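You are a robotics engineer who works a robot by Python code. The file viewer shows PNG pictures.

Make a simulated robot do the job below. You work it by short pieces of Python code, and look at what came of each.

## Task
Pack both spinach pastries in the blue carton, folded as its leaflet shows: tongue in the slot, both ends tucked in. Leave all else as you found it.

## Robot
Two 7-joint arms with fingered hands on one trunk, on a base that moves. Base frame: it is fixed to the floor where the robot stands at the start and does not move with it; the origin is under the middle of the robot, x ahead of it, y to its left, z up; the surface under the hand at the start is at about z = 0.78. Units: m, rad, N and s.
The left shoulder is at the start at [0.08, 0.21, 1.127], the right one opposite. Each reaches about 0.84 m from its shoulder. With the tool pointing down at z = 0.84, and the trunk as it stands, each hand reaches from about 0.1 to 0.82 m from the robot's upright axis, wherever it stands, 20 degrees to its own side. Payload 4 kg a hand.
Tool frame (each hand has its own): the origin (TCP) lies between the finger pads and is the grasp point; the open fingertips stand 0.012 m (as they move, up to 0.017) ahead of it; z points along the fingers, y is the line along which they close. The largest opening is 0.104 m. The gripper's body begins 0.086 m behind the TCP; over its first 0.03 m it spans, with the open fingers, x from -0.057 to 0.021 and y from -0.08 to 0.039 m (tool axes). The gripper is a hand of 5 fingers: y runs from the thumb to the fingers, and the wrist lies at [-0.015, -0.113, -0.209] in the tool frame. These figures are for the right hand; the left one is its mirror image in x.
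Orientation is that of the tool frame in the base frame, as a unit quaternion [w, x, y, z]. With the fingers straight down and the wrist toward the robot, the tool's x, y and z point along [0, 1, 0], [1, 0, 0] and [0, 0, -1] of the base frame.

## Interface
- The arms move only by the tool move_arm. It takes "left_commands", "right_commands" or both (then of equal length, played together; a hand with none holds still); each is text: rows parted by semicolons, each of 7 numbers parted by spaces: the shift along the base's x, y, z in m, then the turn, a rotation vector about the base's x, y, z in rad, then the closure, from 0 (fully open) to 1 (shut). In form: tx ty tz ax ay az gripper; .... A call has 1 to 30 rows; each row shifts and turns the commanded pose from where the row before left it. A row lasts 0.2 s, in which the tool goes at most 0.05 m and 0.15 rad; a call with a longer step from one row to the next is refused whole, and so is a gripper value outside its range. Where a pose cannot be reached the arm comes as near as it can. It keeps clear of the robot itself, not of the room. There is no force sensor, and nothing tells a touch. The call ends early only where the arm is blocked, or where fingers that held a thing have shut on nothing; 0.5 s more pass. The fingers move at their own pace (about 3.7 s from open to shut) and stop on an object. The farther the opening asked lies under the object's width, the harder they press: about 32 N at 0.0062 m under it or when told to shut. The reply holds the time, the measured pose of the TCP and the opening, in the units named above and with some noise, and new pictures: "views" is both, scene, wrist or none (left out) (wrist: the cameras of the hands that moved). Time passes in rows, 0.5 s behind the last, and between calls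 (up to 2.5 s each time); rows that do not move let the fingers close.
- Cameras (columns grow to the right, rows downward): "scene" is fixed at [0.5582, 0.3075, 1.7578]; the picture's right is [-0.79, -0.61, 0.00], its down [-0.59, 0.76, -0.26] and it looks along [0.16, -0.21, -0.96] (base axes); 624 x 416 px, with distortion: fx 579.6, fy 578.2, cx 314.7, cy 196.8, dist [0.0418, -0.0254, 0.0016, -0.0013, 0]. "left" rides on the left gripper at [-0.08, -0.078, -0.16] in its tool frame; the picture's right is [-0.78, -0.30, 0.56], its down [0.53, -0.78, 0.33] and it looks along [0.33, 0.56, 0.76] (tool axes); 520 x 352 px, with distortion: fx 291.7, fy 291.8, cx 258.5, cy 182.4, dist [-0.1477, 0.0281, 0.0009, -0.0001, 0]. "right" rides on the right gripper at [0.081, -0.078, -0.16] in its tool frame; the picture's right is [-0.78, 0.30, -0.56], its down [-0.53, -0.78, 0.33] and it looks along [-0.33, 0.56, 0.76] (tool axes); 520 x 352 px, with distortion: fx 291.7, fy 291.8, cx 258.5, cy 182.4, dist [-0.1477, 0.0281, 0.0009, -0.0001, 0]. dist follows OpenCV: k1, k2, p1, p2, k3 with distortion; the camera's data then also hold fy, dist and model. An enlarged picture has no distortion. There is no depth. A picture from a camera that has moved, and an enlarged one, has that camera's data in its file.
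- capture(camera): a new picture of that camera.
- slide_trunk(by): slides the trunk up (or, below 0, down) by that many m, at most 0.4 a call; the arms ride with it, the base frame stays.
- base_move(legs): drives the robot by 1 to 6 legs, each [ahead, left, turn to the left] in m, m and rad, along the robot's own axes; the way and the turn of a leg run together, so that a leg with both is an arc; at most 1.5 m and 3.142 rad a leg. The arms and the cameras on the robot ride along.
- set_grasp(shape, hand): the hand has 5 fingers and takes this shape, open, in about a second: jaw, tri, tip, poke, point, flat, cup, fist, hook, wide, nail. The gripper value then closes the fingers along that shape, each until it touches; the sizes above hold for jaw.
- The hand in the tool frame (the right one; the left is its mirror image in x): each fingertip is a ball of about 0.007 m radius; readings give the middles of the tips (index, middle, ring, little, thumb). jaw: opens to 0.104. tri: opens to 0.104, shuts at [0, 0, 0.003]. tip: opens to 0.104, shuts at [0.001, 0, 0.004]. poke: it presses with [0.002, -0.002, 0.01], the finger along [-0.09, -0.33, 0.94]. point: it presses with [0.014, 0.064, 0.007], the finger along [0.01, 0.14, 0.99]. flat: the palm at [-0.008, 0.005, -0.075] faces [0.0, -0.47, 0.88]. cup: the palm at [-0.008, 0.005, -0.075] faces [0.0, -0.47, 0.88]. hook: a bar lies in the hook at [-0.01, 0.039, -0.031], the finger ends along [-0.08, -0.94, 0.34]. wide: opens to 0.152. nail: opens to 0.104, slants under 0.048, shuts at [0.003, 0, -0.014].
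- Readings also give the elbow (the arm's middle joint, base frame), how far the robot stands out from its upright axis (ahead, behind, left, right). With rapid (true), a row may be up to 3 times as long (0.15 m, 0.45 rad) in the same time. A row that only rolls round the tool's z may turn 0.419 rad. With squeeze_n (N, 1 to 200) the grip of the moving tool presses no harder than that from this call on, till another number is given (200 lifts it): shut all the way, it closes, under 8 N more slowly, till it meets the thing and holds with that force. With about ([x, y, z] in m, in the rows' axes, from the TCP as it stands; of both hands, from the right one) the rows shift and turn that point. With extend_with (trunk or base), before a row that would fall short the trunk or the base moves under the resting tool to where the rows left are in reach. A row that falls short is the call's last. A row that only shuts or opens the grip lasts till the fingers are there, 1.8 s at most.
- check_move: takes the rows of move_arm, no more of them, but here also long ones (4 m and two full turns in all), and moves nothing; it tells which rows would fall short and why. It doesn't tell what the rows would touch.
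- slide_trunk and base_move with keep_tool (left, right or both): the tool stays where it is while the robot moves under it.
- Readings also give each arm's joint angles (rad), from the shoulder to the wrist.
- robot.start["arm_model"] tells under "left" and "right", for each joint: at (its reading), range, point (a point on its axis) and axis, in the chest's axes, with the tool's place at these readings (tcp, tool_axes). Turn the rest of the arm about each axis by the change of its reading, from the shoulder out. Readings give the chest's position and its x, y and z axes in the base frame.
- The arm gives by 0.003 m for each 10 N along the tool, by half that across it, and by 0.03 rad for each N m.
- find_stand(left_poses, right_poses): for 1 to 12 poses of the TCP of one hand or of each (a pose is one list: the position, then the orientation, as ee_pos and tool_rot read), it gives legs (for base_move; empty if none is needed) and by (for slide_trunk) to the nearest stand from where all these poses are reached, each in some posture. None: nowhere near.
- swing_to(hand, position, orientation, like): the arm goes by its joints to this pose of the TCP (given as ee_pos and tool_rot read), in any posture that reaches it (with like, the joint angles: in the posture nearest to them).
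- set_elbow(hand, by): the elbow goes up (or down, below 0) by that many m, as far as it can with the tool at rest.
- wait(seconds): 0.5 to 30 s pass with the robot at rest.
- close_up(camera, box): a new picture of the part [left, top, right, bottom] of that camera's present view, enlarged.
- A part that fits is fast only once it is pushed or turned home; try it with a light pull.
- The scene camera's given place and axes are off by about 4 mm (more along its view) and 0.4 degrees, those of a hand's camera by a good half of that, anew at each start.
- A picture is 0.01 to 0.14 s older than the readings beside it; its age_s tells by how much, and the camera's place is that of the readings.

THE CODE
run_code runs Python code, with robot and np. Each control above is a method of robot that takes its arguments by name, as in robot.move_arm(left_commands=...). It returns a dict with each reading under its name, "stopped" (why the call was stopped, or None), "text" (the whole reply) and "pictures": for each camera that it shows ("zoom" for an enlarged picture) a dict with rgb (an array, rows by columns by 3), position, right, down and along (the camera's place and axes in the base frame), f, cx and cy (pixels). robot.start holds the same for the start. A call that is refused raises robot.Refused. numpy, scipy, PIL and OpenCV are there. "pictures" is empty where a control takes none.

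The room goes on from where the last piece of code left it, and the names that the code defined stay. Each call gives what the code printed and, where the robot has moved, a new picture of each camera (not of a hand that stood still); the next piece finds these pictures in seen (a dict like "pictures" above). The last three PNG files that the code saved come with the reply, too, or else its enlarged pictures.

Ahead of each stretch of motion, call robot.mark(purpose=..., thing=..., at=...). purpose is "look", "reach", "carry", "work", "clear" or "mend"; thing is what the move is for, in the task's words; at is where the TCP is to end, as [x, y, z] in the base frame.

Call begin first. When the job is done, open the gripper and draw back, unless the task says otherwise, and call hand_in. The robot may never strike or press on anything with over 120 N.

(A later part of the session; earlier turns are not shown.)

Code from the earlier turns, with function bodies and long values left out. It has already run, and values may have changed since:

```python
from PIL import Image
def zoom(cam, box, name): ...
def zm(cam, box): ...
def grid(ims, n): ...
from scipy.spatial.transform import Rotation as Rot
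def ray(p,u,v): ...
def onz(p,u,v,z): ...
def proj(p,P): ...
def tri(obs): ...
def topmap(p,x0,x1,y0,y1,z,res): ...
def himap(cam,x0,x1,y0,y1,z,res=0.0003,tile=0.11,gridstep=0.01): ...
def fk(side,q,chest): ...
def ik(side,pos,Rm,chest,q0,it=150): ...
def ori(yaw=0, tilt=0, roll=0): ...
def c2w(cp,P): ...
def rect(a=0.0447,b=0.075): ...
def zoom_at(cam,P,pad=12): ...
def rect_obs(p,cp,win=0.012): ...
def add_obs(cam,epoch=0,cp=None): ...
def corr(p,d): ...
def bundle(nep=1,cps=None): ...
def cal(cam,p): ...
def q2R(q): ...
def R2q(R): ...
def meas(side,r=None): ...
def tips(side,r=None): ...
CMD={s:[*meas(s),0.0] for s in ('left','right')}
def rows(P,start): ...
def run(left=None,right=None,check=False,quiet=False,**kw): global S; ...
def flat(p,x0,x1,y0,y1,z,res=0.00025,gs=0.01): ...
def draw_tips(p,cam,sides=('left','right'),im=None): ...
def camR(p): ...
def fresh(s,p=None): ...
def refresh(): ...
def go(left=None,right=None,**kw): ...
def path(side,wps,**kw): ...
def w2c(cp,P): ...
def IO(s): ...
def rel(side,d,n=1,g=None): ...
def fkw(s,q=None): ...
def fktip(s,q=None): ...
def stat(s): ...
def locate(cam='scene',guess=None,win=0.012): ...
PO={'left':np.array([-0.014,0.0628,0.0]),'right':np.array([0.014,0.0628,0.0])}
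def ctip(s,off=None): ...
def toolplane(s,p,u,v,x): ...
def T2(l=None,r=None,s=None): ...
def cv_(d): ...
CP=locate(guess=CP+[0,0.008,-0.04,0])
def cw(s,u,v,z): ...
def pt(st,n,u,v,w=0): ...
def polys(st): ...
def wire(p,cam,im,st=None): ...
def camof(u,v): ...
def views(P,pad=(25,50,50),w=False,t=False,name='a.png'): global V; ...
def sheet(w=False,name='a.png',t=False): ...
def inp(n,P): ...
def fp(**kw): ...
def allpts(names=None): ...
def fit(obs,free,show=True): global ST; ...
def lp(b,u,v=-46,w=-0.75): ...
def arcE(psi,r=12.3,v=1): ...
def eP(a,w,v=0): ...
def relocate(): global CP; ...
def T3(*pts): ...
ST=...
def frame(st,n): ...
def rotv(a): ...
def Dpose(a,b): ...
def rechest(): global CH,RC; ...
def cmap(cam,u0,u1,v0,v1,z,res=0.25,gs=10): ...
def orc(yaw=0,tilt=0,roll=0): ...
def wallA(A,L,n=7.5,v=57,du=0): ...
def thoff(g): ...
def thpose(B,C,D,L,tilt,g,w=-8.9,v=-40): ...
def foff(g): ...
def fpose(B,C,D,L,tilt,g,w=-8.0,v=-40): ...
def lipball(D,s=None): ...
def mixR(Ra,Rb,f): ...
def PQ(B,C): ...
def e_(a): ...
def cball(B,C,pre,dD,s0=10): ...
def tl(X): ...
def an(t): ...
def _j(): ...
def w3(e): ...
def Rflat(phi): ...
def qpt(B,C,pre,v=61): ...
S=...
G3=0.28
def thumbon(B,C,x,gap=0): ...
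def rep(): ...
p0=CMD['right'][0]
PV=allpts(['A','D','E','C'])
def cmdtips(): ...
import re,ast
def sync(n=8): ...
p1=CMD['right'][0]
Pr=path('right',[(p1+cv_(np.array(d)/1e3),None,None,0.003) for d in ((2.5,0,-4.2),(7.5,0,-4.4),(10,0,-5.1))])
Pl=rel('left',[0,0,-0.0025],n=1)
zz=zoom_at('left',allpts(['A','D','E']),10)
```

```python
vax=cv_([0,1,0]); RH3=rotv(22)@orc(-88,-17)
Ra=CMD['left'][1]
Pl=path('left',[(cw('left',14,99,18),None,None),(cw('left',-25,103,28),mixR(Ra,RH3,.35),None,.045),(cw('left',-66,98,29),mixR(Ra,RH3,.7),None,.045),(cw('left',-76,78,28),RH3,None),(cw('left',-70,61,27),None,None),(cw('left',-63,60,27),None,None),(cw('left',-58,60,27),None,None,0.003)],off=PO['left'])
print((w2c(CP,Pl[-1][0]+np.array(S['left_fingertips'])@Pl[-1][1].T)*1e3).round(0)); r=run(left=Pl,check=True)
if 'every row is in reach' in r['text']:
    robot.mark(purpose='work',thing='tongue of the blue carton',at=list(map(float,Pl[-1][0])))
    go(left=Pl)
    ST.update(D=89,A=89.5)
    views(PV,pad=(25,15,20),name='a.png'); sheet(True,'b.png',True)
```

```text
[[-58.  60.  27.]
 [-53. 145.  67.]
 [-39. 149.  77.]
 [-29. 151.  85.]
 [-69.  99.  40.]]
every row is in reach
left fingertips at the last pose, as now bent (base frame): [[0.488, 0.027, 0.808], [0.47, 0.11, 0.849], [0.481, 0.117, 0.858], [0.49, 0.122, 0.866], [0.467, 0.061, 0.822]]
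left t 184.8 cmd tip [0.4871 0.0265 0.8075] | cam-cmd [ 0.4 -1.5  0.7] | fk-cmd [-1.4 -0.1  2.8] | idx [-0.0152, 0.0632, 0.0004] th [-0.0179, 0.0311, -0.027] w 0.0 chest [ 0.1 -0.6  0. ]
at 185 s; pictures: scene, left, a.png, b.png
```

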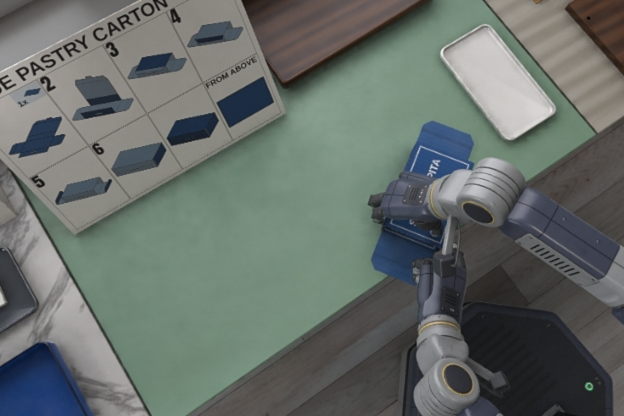

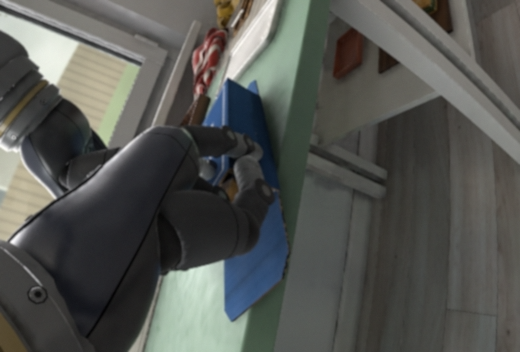

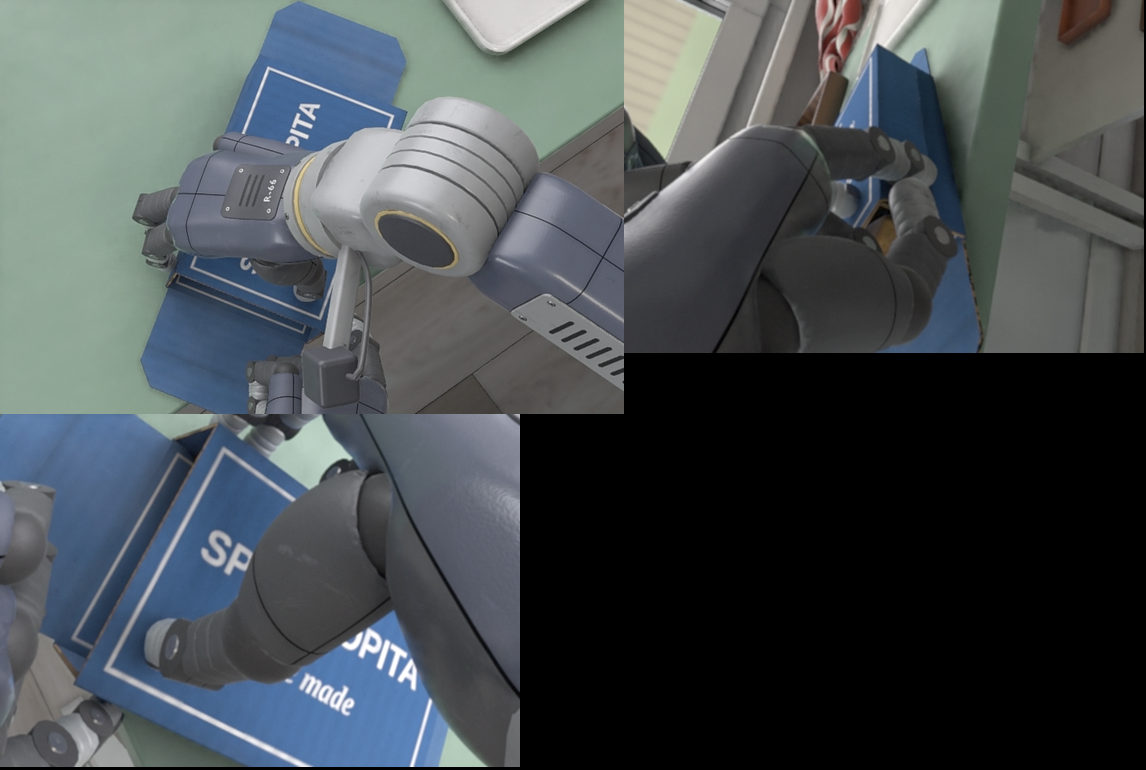

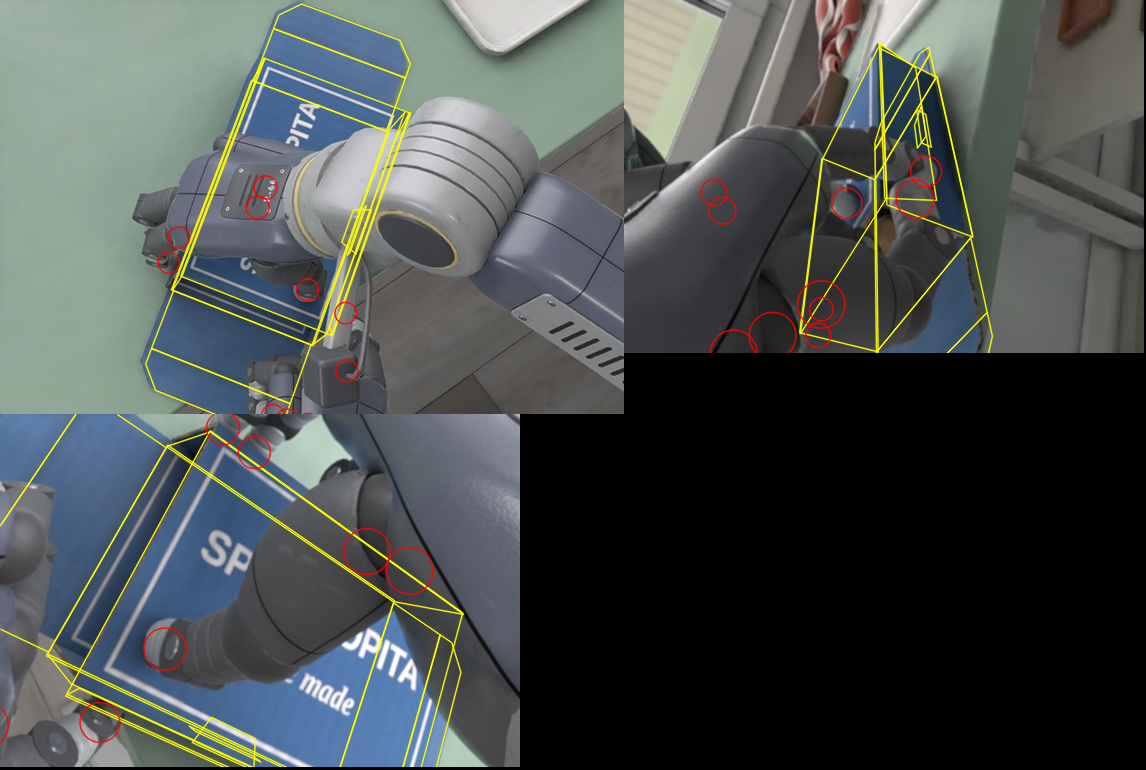

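```python
fit([('C',198.3,-80,-1.4,877,44),('base',-50,80,-1.4,963,237),('A',-50,-80,-1.4,932,78),
     ('base',50,80,173,440),('C',95.9,80,-1.4,218,424),('C',198.3,80,-1.4,75,683),('base',-50,80,55,645),
     ('C',95.9,80,-1.4,176,273),('base',50,80,168,286),('TR',36.3,-147,298,1),('TR',48.5,-133,275,13),('TR',-36.3,-147,397,39),('TR',-48.5,-133,407,63),('C',198.3,-80,-1.4,407,111),('TL',48.5,133,141,360),('TL',36.3,147,151,387)],['x','y','yaw','B','C'],show=False)
def big(cam,P,pad=8,name='c.png',g=0.6,w=False):
    zz=zoom_at(cam,np.atleast_2d(P),pad); im=(255*(zz['rgb']/255.)**g).astype(np.uint8)
    if w: im=wire(zz,cam,im)
    Image.fromarray(im).resize((im.shape[1]*2,im.shape[0]*2),Image.LANCZOS).save(name); return zz
zz=big('left',allpts(['A','D']),4)
```

```text
x=0.563(0.00025)  y=-0.01478(0.00025)  yaw=15.7(0.098)  B=91.36(0.5)  C=89.94(0.64) | res mm [0.6 0.8 0.6 0.4 0.1 0.2 0.3 0.6 0.8 0.5 0.5 0.6 0.7 0.4 0.2 0.2] cam [ 2.4  1.1 -1.1  0.2  1.6 -3.2 -0.6  0.2 -1.5 -0.5 -0.5  0.7]
at 185 s; pictures: c.png
```

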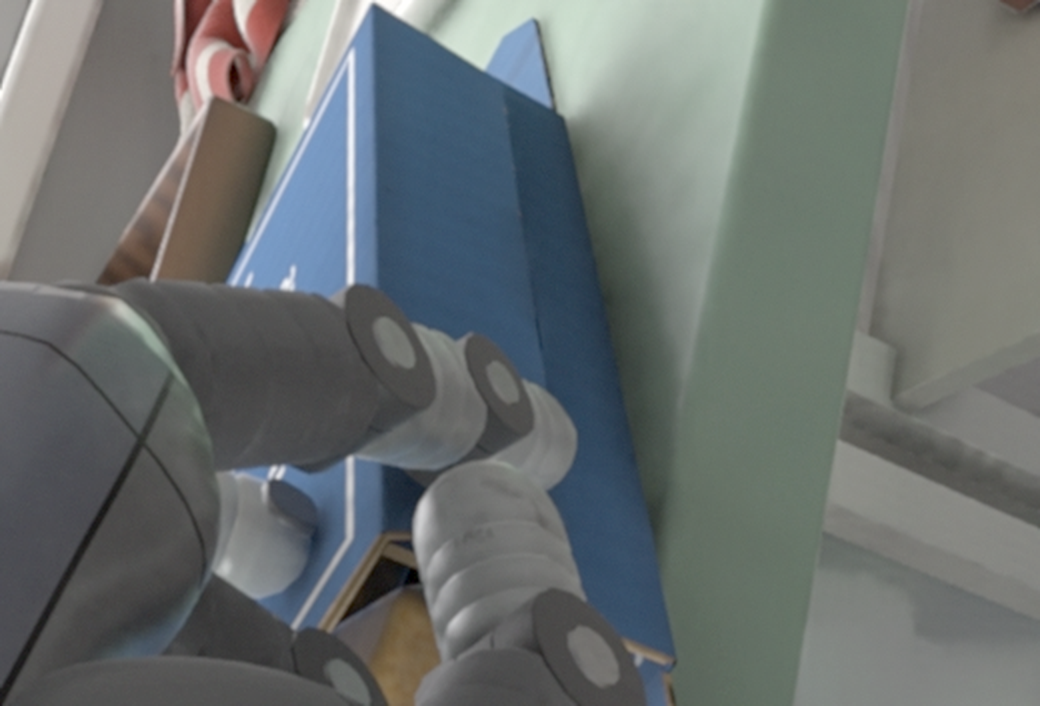

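```python
Pl=rel('left',cv_([0.0018,0,0]),n=1)
p1=CMD['right'][0]
Pr=path('right',[(p1,None,None),(p1,None,None),(p1,None,None),(p1+cv_([0,0,0.003]),None,None),(p1+cv_([0,0,0.006]),None,None)])
robot.mark(purpose='work',thing='tongue of the blue carton',at=list(map(float,Pl[-1][0])))
try: go(left=Pl,right=Pr)
except RuntimeError: refresh(); sync()
views(PV,pad=(25,15,20),name='a.png'); sheet(True,'b.png',True)
zz=big('left',allpts(['A','D']),4)
```

```text
left t 186.4 cmd tip [0.4902 0.0287 0.8093] | cam-cmd [ 0.7 -0.8  0. ] | fk-cmd [-2.   0.3  1.6] | idx [-0.0128, 0.0624, -0.0009] th [-0.0179, 0.0311, -0.027] w 0.0961 chest [ 0.1 -0.6  0. ]
right t 186.4 cmd tip [0.5976 0.0702 0.8188] | cam-cmd [-0.6 -0.5  0.5] | fk-cmd [-0.3  0.2  2.7] | idx [0.0092, 0.0447, 0.0037] th [0.0007, -0.0455, 0.0042] w 0.0788 chest [ 0.1 -0.6  0. ]
at 186 s; pictures: scene, right, left, a.png, b.png, c.png
```

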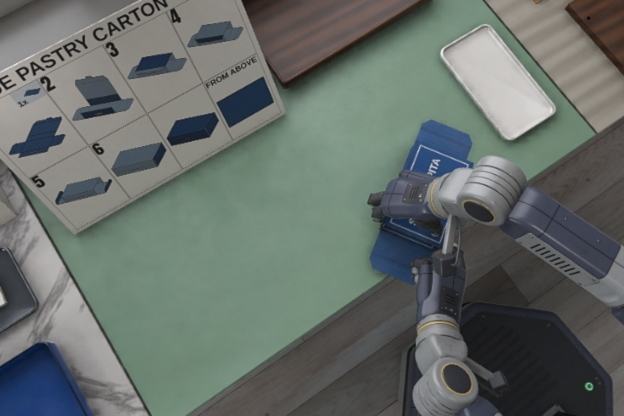

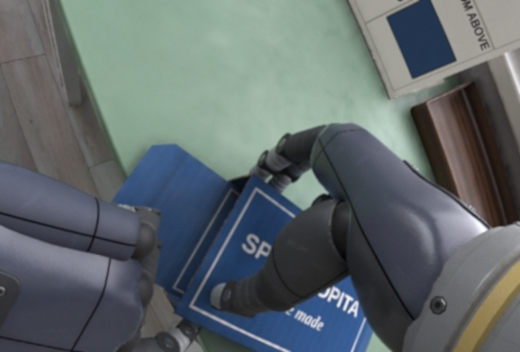

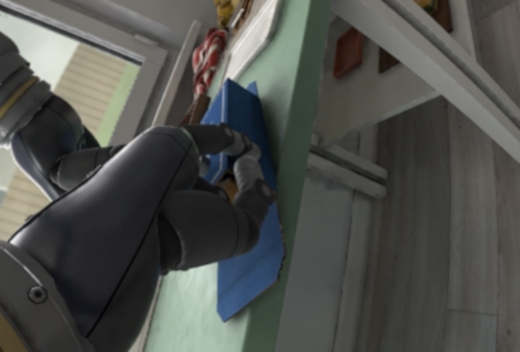

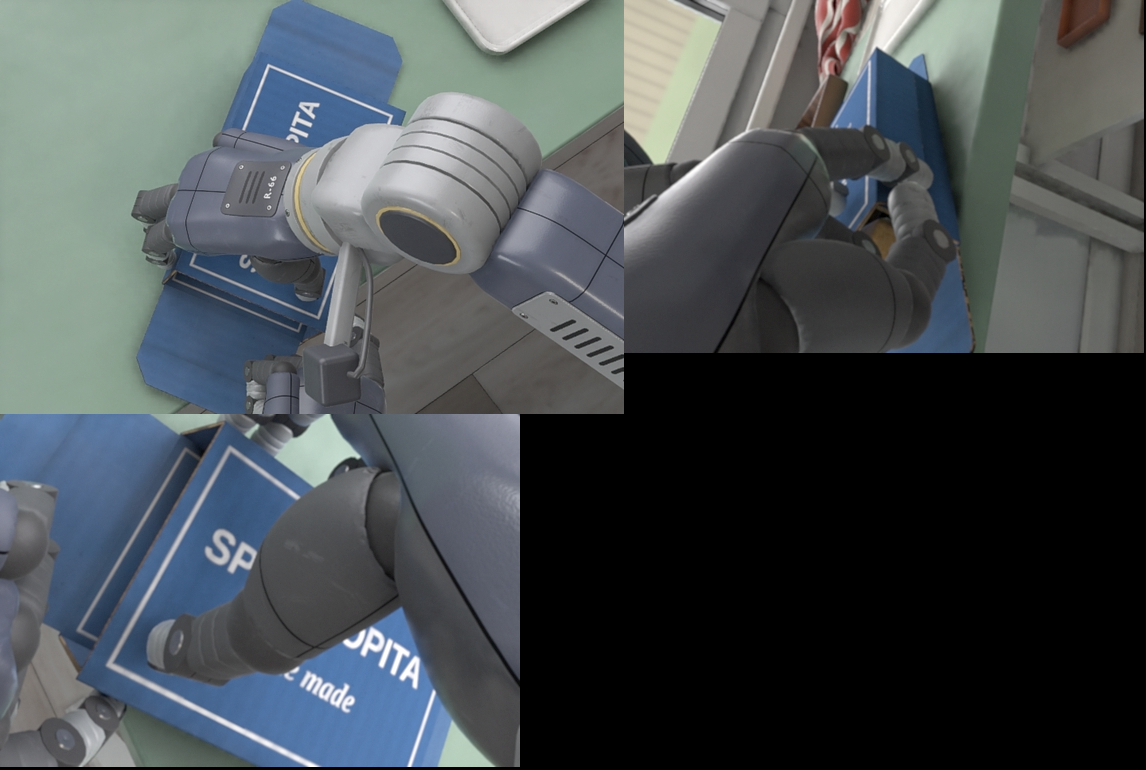

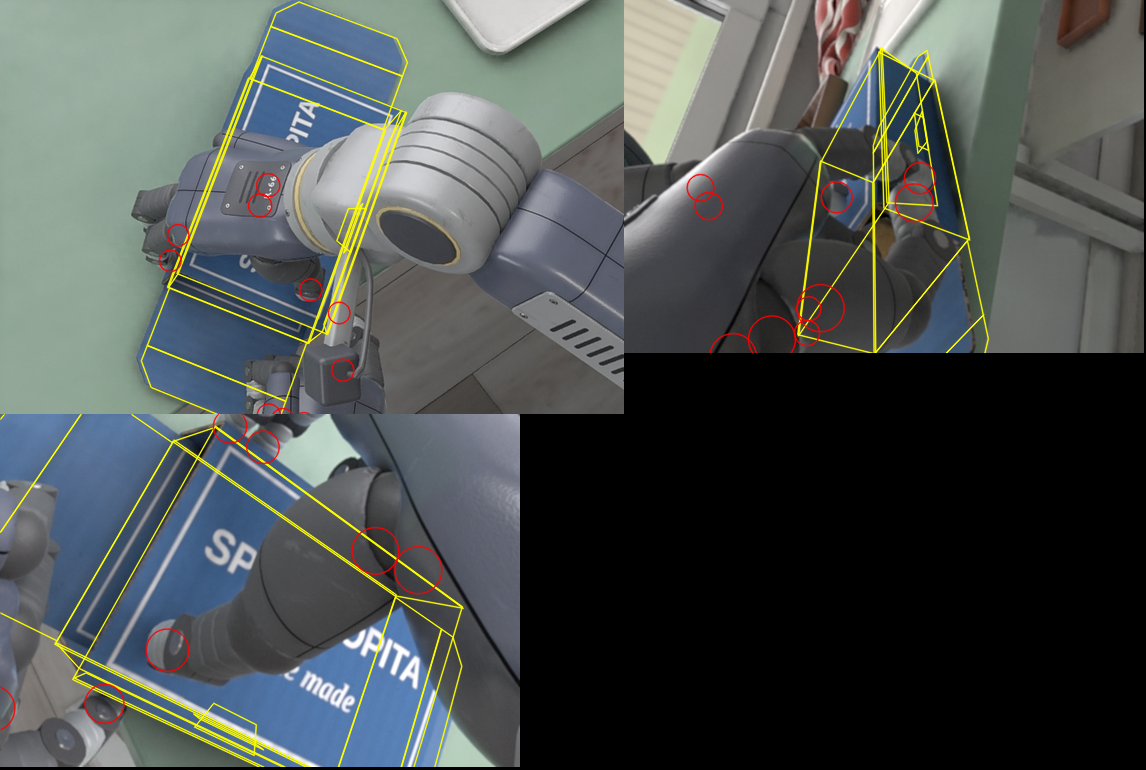

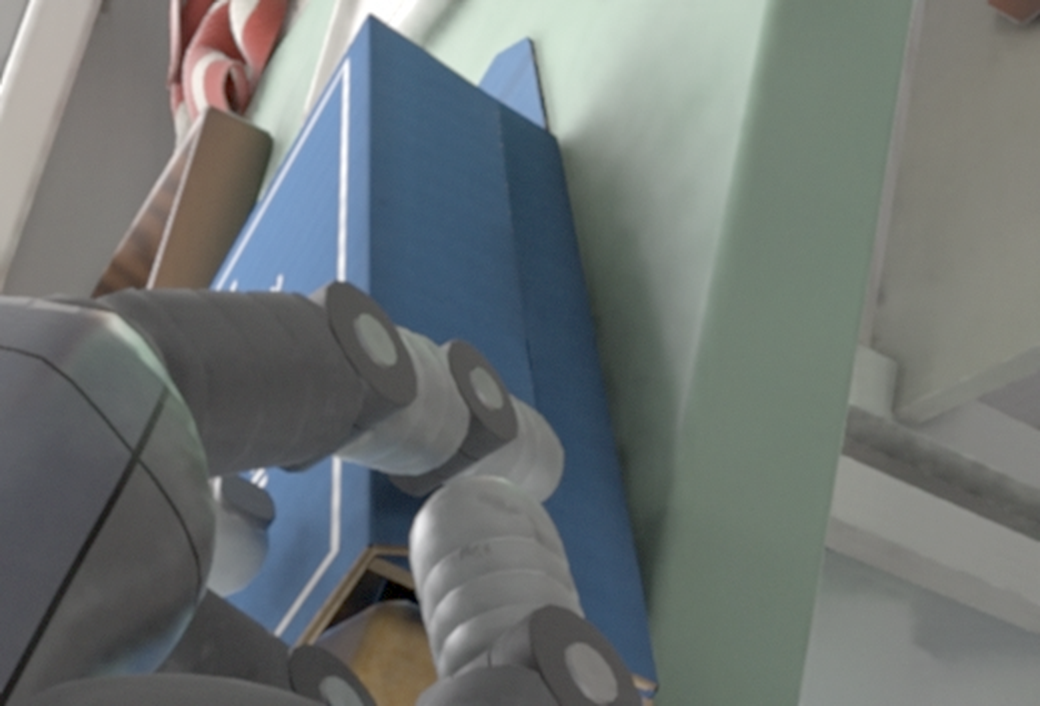

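```python
Pl=rel('left',cv_([-0.012,0.002,0]),n=3)
Pr=rel('right',cv_([0.002,0,0]),n=1)
robot.mark(purpose='clear',thing='tongue of the blue carton',at=list(map(float,Pl[-1][0])))
try: go(left=Pl,right=Pr)
except RuntimeError: refresh(); sync()
views(PV,pad=(25,15,20),name='a.png'); sheet(True,'b.png',True)
zz=big('left',allpts(['A','D']),4)
```

```text
left t 187.5 cmd tip [0.4774 0.0275 0.8078] | cam-cmd [2.3 0.5 0.7] | fk-cmd [0.2 1.7 1.8] | idx [-0.014, 0.0617, 0.0001] th [-0.0179, 0.0311, -0.027] w 0.0961 chest [ 0.1 -0.6  0. ]
right t 187.5 cmd tip [0.5993 0.0706 0.8195] | cam-cmd [-1.3  0.4 -0.1] | fk-cmd [-1.8  0.5  2.5] | idx [0.0091, 0.0443, 0.0031] th [0.0007, -0.0455, 0.0042] w 0.0775 chest [ 0.1 -0.6  0. ]
at 187 s; pictures: scene, left, a.png, b.png, c.png
```

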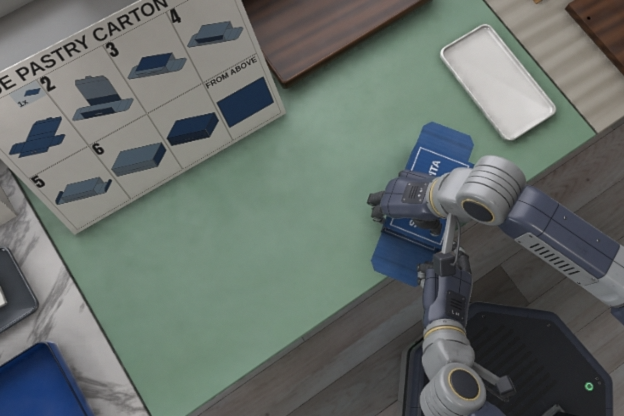

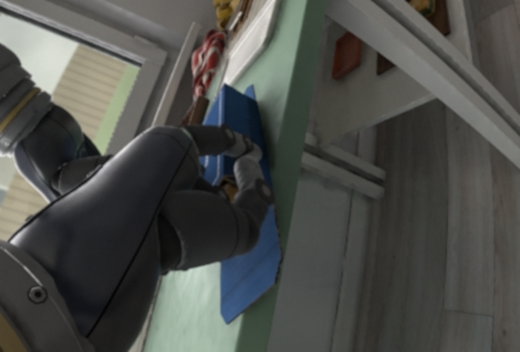

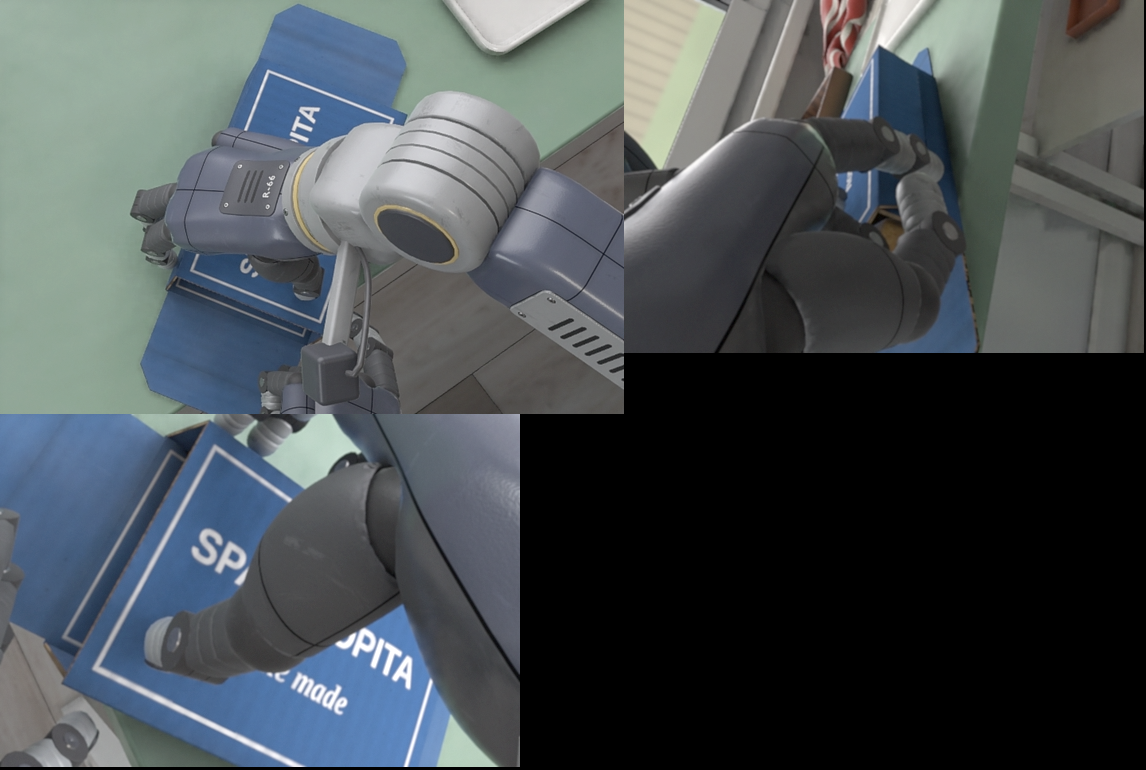

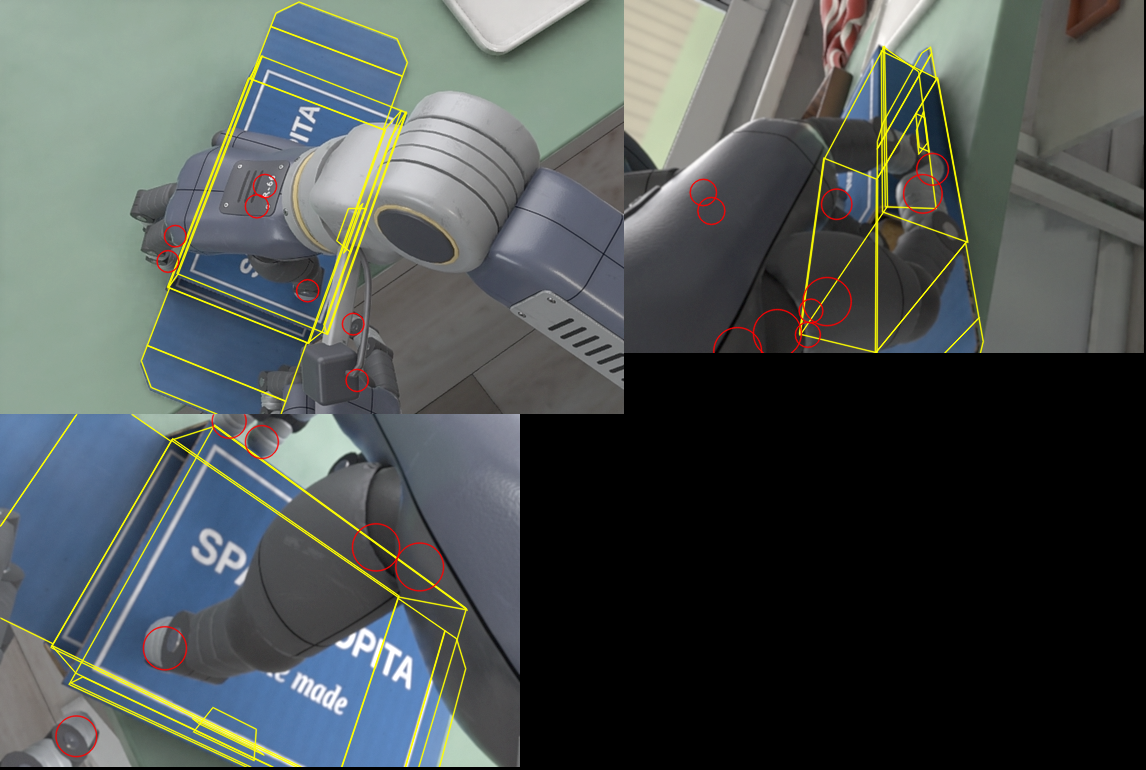

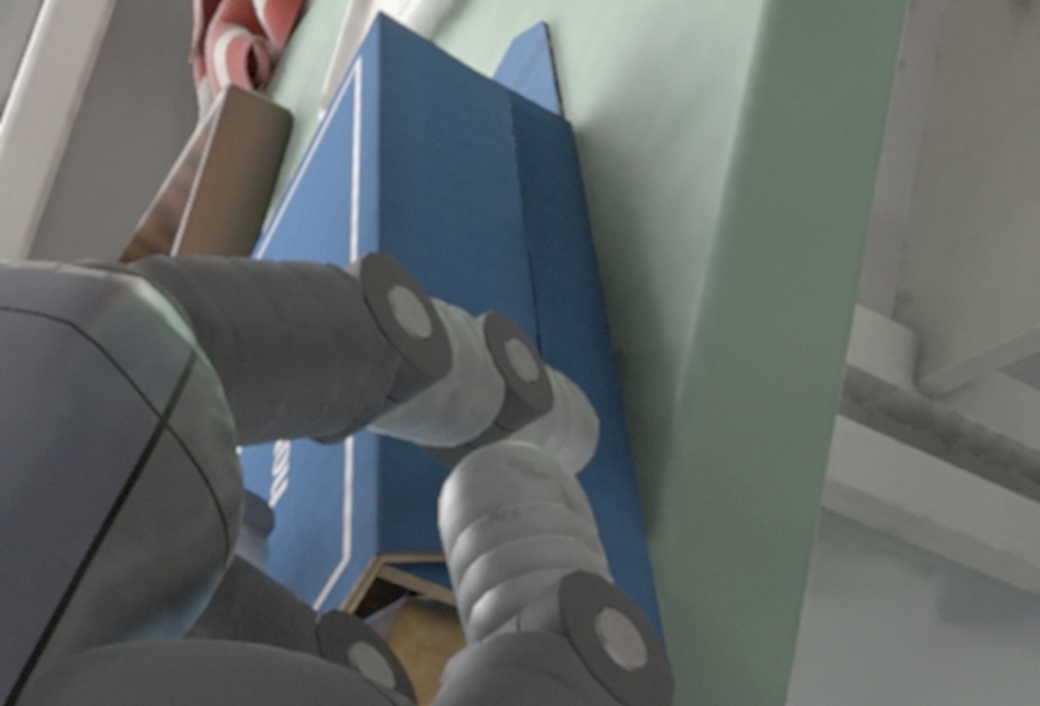

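```python
fit([('C',198.3,-80,-1.4,880,45),('A',-50,-80,-1.4,936,77),
     ('base',50,80,167,436),('C',95.9,80,-1.4,210,421),('C',198.3,80,-1.4,62,683),('base',-50,80,45,644),
     ('C',95.9,80,-1.4,176,276),('base',50,80,168,289),('TR',36.3,-147,298,4),('TR',48.5,-133,275,16),('TR',-36.3,-147,397,42),('TR',-48.5,-133,407,65),('C',198.3,-80,-1.4,406,113),('TL',48.5,133,141,363),('TL',36.3,147,151,390)],['x','y','yaw','B','C'],show=False)
def cloud(side):
    m=1 if side=='left' else -1
    P=[(PO[side],7),([-m*.018,.031,-.027],9),([-m*.018,.0,-.045],13),([-m*.012,-.03,-.075],22),([-m*.013,.052,-.08],12),([m*.008,.028,-.04],10),([m*.027,.024,-.045],10),([m*.046,.012,-.055],10),([m*.046,.03,-.095],12),
       ([m*.008,-.007,-.058],9),([m*.037,-.01,-.067],9),([m*.04,-.035,-.12],18),([-m*.08,-.078,-.16],25),([m*.015,-.113,-.209],45),([m*.015,-.07,-.16],35)]
    return np.array([np.array(p,float) for p,_ in P]),np.array([r for _,r in P])
def clear(side,P,skip0=True):
    C,rr=cloud(side); out=[]
    for p,R,g in P:
        Wp=p+C@R.T; dn=(0.492+0.322*Wp[:,1]-Wp[:,0])/1.0506*1e3; dz=(Wp[:,2]-0.7797)*1e3
        dt=np.where((dn>0)&(dz>0),np.hypot(dn,dz),np.maximum(dn,dz))-rr
        c=w2c(CP,Wp)*1e3; df=np.linalg.norm(np.maximum(np.abs(c-[0,0,-0.7])-[48.5,147,0.7],0),axis=1)-rr
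        db=np.linalg.norm(np.maximum(np.abs(c-[-2,0,23])-[53,80,23],0),axis=1)-rr
        out.append('%s t%.0f(%d) f%.0f(%d) b%.0f(%d)'%(c[0].round(0),dt.min(),dt.argmin(),df.min(),df.argmin(),db.min(),db.argmin()))
    print('\n'.join(out))
RU=orc(-68,-50); Ra=CMD['left'][1]
Pl=path('left',[(cw('left',-80,105,30),mixR(Ra,RU,.15),None,.045),(cw('left',-68,148,22),mixR(Ra,RU,.5),None,.045),(cw('left',-48,170,3),mixR(Ra,RU,.82),None),(cw('left',-30,162,-14),RU,None),(cw('left',-22,143,-16),None,None,.012)],off=PO['left'])
clear('left',Pl)
print(w2c(CP,ctip('right',foff(G3)))*1e3)
FG=np.array([0,0.0443,0.0037])
Pr=path('right',[(cw('right',64,60,55),None,None,.02),(cw('right',52,50,68),None,None),(cw('right',-8,16,68),orc(0,14),None),(cw('right',-17,10,56),None,None),(cw('right',-20,10,49.3),None,None,.004)],off=FG)
r=run(left=Pl,right=Pr,check=True)
```

```text
x=0.5618(0.00025)  y=-0.01314(0.00025)  yaw=15.75(0.1)  B=90.97(0.5)  C=90.25(0.64) | res mm [0.3 0.4 0.  0.1 0.3 0.5 0.4 0.8 0.3 0.6 0.8 0.3 0.8 0.3 0.2] cam [ 0.9  0.2 -0.2 -0.3  2.2  0.2  0.5  0.3 -0.3 -1.2 -0.1 -0.5]
[-75.  83.  29.] t42(0) f32(0) b13(0)
[-80. 105.  30.] t56(0) f36(0) b29(0)
[-74. 127.  26.] t60(0) f29(0) b44(0)
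[-68. 148.  22.] t65(0) f22(0) b63(0)
[-58. 159.  13.] t60(0) f13(0) b73(0)
[-48. 170.   3.] t57(0) f17(0) b83(0)
[-30. 162. -14.] t37(0) f13(0) b77(0)
[-26. 153. -15.] t29(0) f8(0) b68(0)
[-22. 143. -16.] t20(0) f8(0) b58(0)
[[60.1689 61.3608 37.6183]]
every row is in reach
left fingertips at the last pose, as now bent (base frame): [[0.502, 0.119, 0.765], [0.465, 0.204, 0.749], [0.475, 0.217, 0.751], [0.482, 0.228, 0.753], [0.474, 0.149, 0.758]]
right fingertips at the last pose, as now bent (base frame): [[0.537, -0.002, 0.829], [0.543, -0.019, 0.829], [0.512, -0.044, 0.899], [0.516, -0.055, 0.906], [0.456, -0.034, 0.85]]
at 187 s; pictures: scene
```

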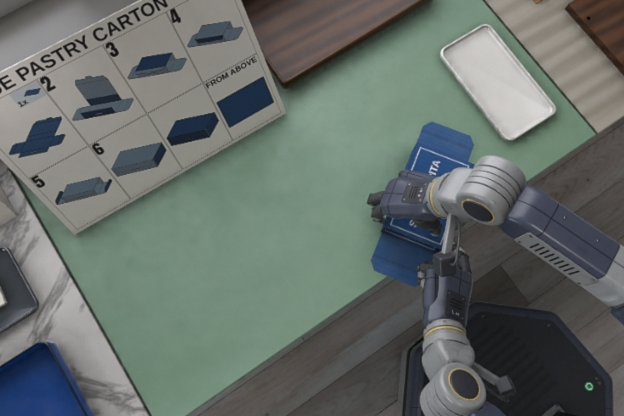

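```python
def sgo(**kw):
    try: go(**kw); return True
    except RuntimeError: refresh(); sync(); return False
robot.mark(purpose='reach',thing='left end of the blue carton',at=list(map(float,Pl[-1][0])))
sgo(left=Pl,right=Pr)
views(allpts(),pad=(25,25,20),name='a.png'); sheet(True,'b.png',True)
for s in ('left','right'): print(s,(w2c(CP,tips(s))*1e3).round(1)[[0,1,4]])
```

```text
left t 189.6 cmd tip [0.502  0.1189 0.7657] | cam-cmd [ 3.  -1.1  0.1] | fk-cmd [ 0.9 -0.3  1.5] | idx [-0.0139, 0.0633, -0.0002] th [-0.0179, 0.0311, -0.027] w 0.0961 chest [-0.5 -1.1  0.7]
right t 189.6 cmd tip [ 0.537  -0.0023  0.8294] | cam-cmd [0.5 2.  4.8] | fk-cmd [0.7 3.1 5.7] | idx [0.0081, 0.0437, 0.0042] th [0.0003, -0.0455, 0.0029] w 0.0728 chest [-0.5 -1.1  0.7]
left [[-19.1 141.5 -15.4]
 [-32.4 232.9 -31.2]
 [-38.4 178.3 -22.5]]
right [[ -20.    18.9   53. ]
 [ -19.2    1.5   52.3]
 [-106.6   10.4   74.1]]
at 190 s; pictures: scene, right, left, a.png, b.png
```

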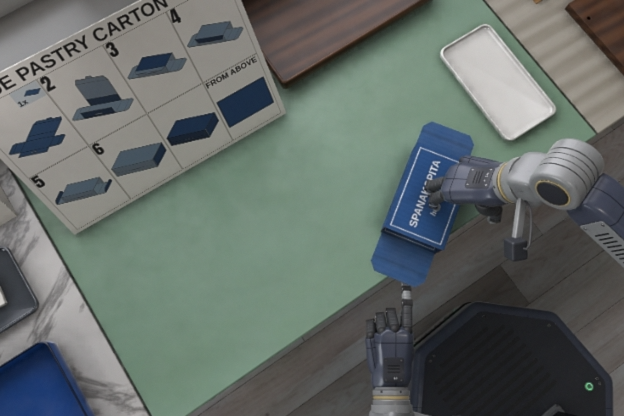

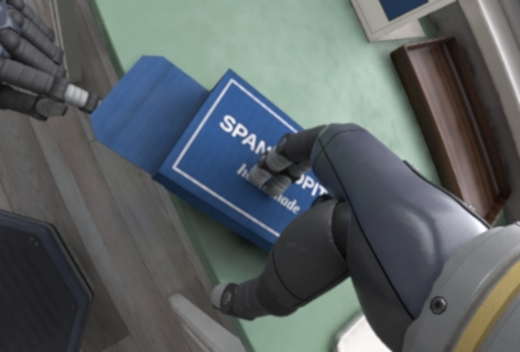

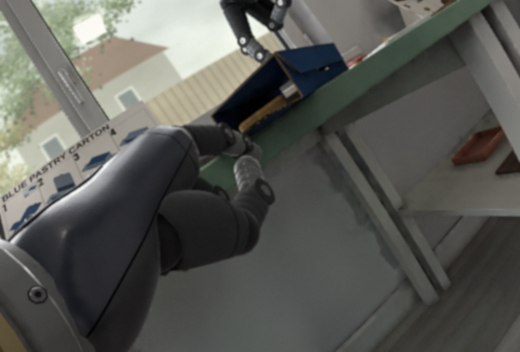

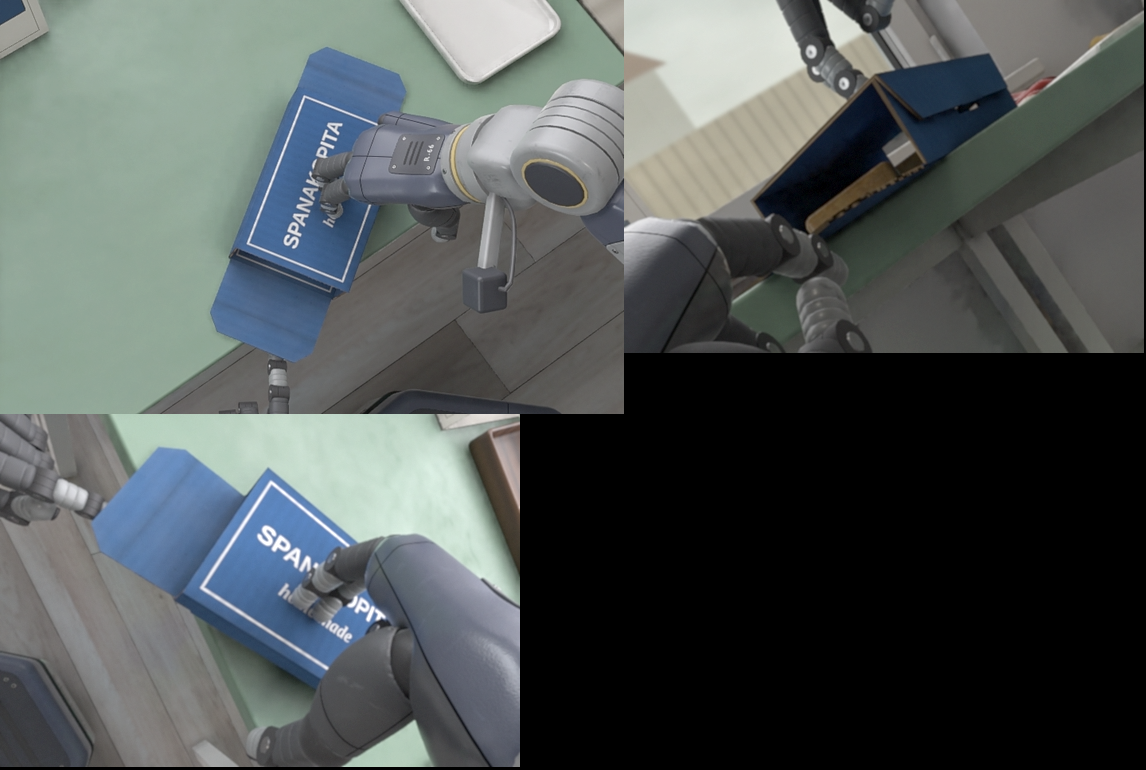

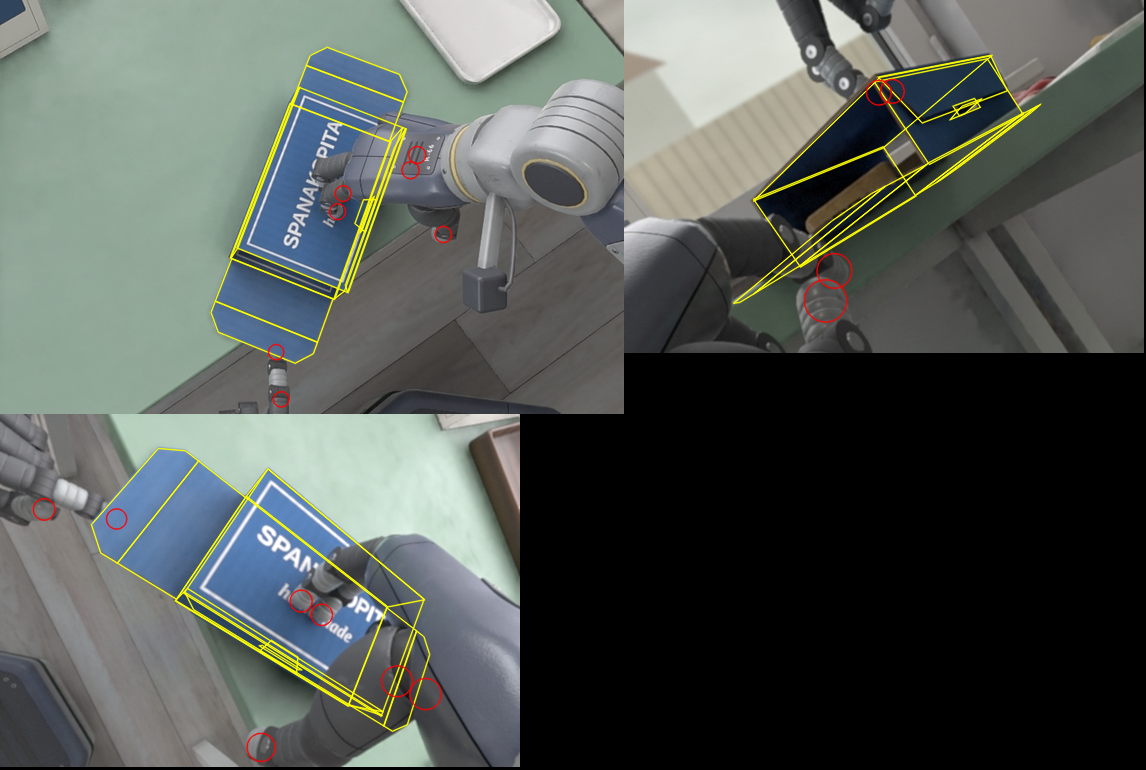

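```python
zz=big('left',allpts(['A','D']),6,name='c.png')
def endball(W,psi,s,sg=1,u=-20,d=(0,0)):
    K=np.array([80,-0.7])+42*e_(W); b=K+s*e_(psi)+7.7*e_(psi-90)+np.array(d); return np.array([u,sg*b[0],b[1]])
RV=orc(-88,-25)
wp=[(cw('left',*endball(W,W,20.5,u=-21,d=1.5*e_(W+90))),mixR(RU,RV,min(1,W/70)),None,0.016) for W in (0,12,24,36,48,60,72,84)]
wp+=[(cw('left',*endball(88,90,21,d=(-5,1))),None,None,0.005),(cw('left',*endball(87,108,21,d=(-7,0))),orc(-88,-19),None,0.005)]
Pl=path('left',wp,off=PO['left']); clear('left',Pl)
r=run(left=Pl,check=True)
if 'every row is in reach' in r['text']:
    robot.mark(purpose='work',thing='left end of the blue carton',at=list(map(float,Pl[-1][0])))
    sgo(left=Pl)
    ST.update(L=87,TL=20)
    PL=np.vstack([allpts(['L','TL']),c2w(CP,[[-55,40,0],[55,40,46],[0,125,0],[0,100,80]]/np.array(1000.))])
    views(PL,pad=(20,20,20),name='a.png'); sheet(True,'b.png',True)
    for s in ('left','right'): print(s,(w2c(CP,tips(s))*1e3).round(1)[[0,1,4]])
```

```text
[-21. 143.  -7.] t19(0) f-1(0) b56(0)
[-21. 143.   6.] t20(0) f-1(0) b56(0)
[-21. 140.  19.] t25(0) f12(0) b53(0)
[-21. 135.  31.] t32(0) f24(0) b48(0)
[-21. 127.  42.] t39(0) f35(0) b40(0)
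[-21. 117.  50.] t46(0) f43(0) b30(0)
[-21. 106.  57.] t52(0) f50(0) b21(0)
[-21.  93.  61.] t55(0) f54(0) b13(0)
[-20.  89.  62.] t57(0) f55(0) b11(0)
[-20.  85.  63.] t58(0) f56(0) b11(0)
[-20.  81.  63.] t58(0) f56(0) b10(0)
[-20.  77.  64.] t58(0) f57(0) b11(0)
every row is in reach
left fingertips at the last pose, as now bent (base frame): [[0.522, 0.055, 0.844], [0.518, 0.143, 0.877], [0.532, 0.151, 0.881], [0.543, 0.157, 0.884], [0.507, 0.091, 0.86]]
left t 192.6 cmd tip [0.5207 0.0579 0.8432] | cam-cmd [ 2.8  1.4 -0.5] | fk-cmd [0.8 1.7 2.5] | idx [-0.0143, 0.0594, 0.0005] th [-0.0179, 0.0311, -0.027] w 0.0961 chest [-1.3 -0.2 -0.2]
left [[-17.2  80.1  61.5]
 [  2.2 162.6  95.7]
 [-22.2 115.6  78.4]]
right [[ -18.4   18.1   51.5]
 [ -16.2    0.2   52.1]
 [-105.2    9.2   73. ]]
at 193 s; pictures: scene, right, left, c.png, a.png, b.png
```

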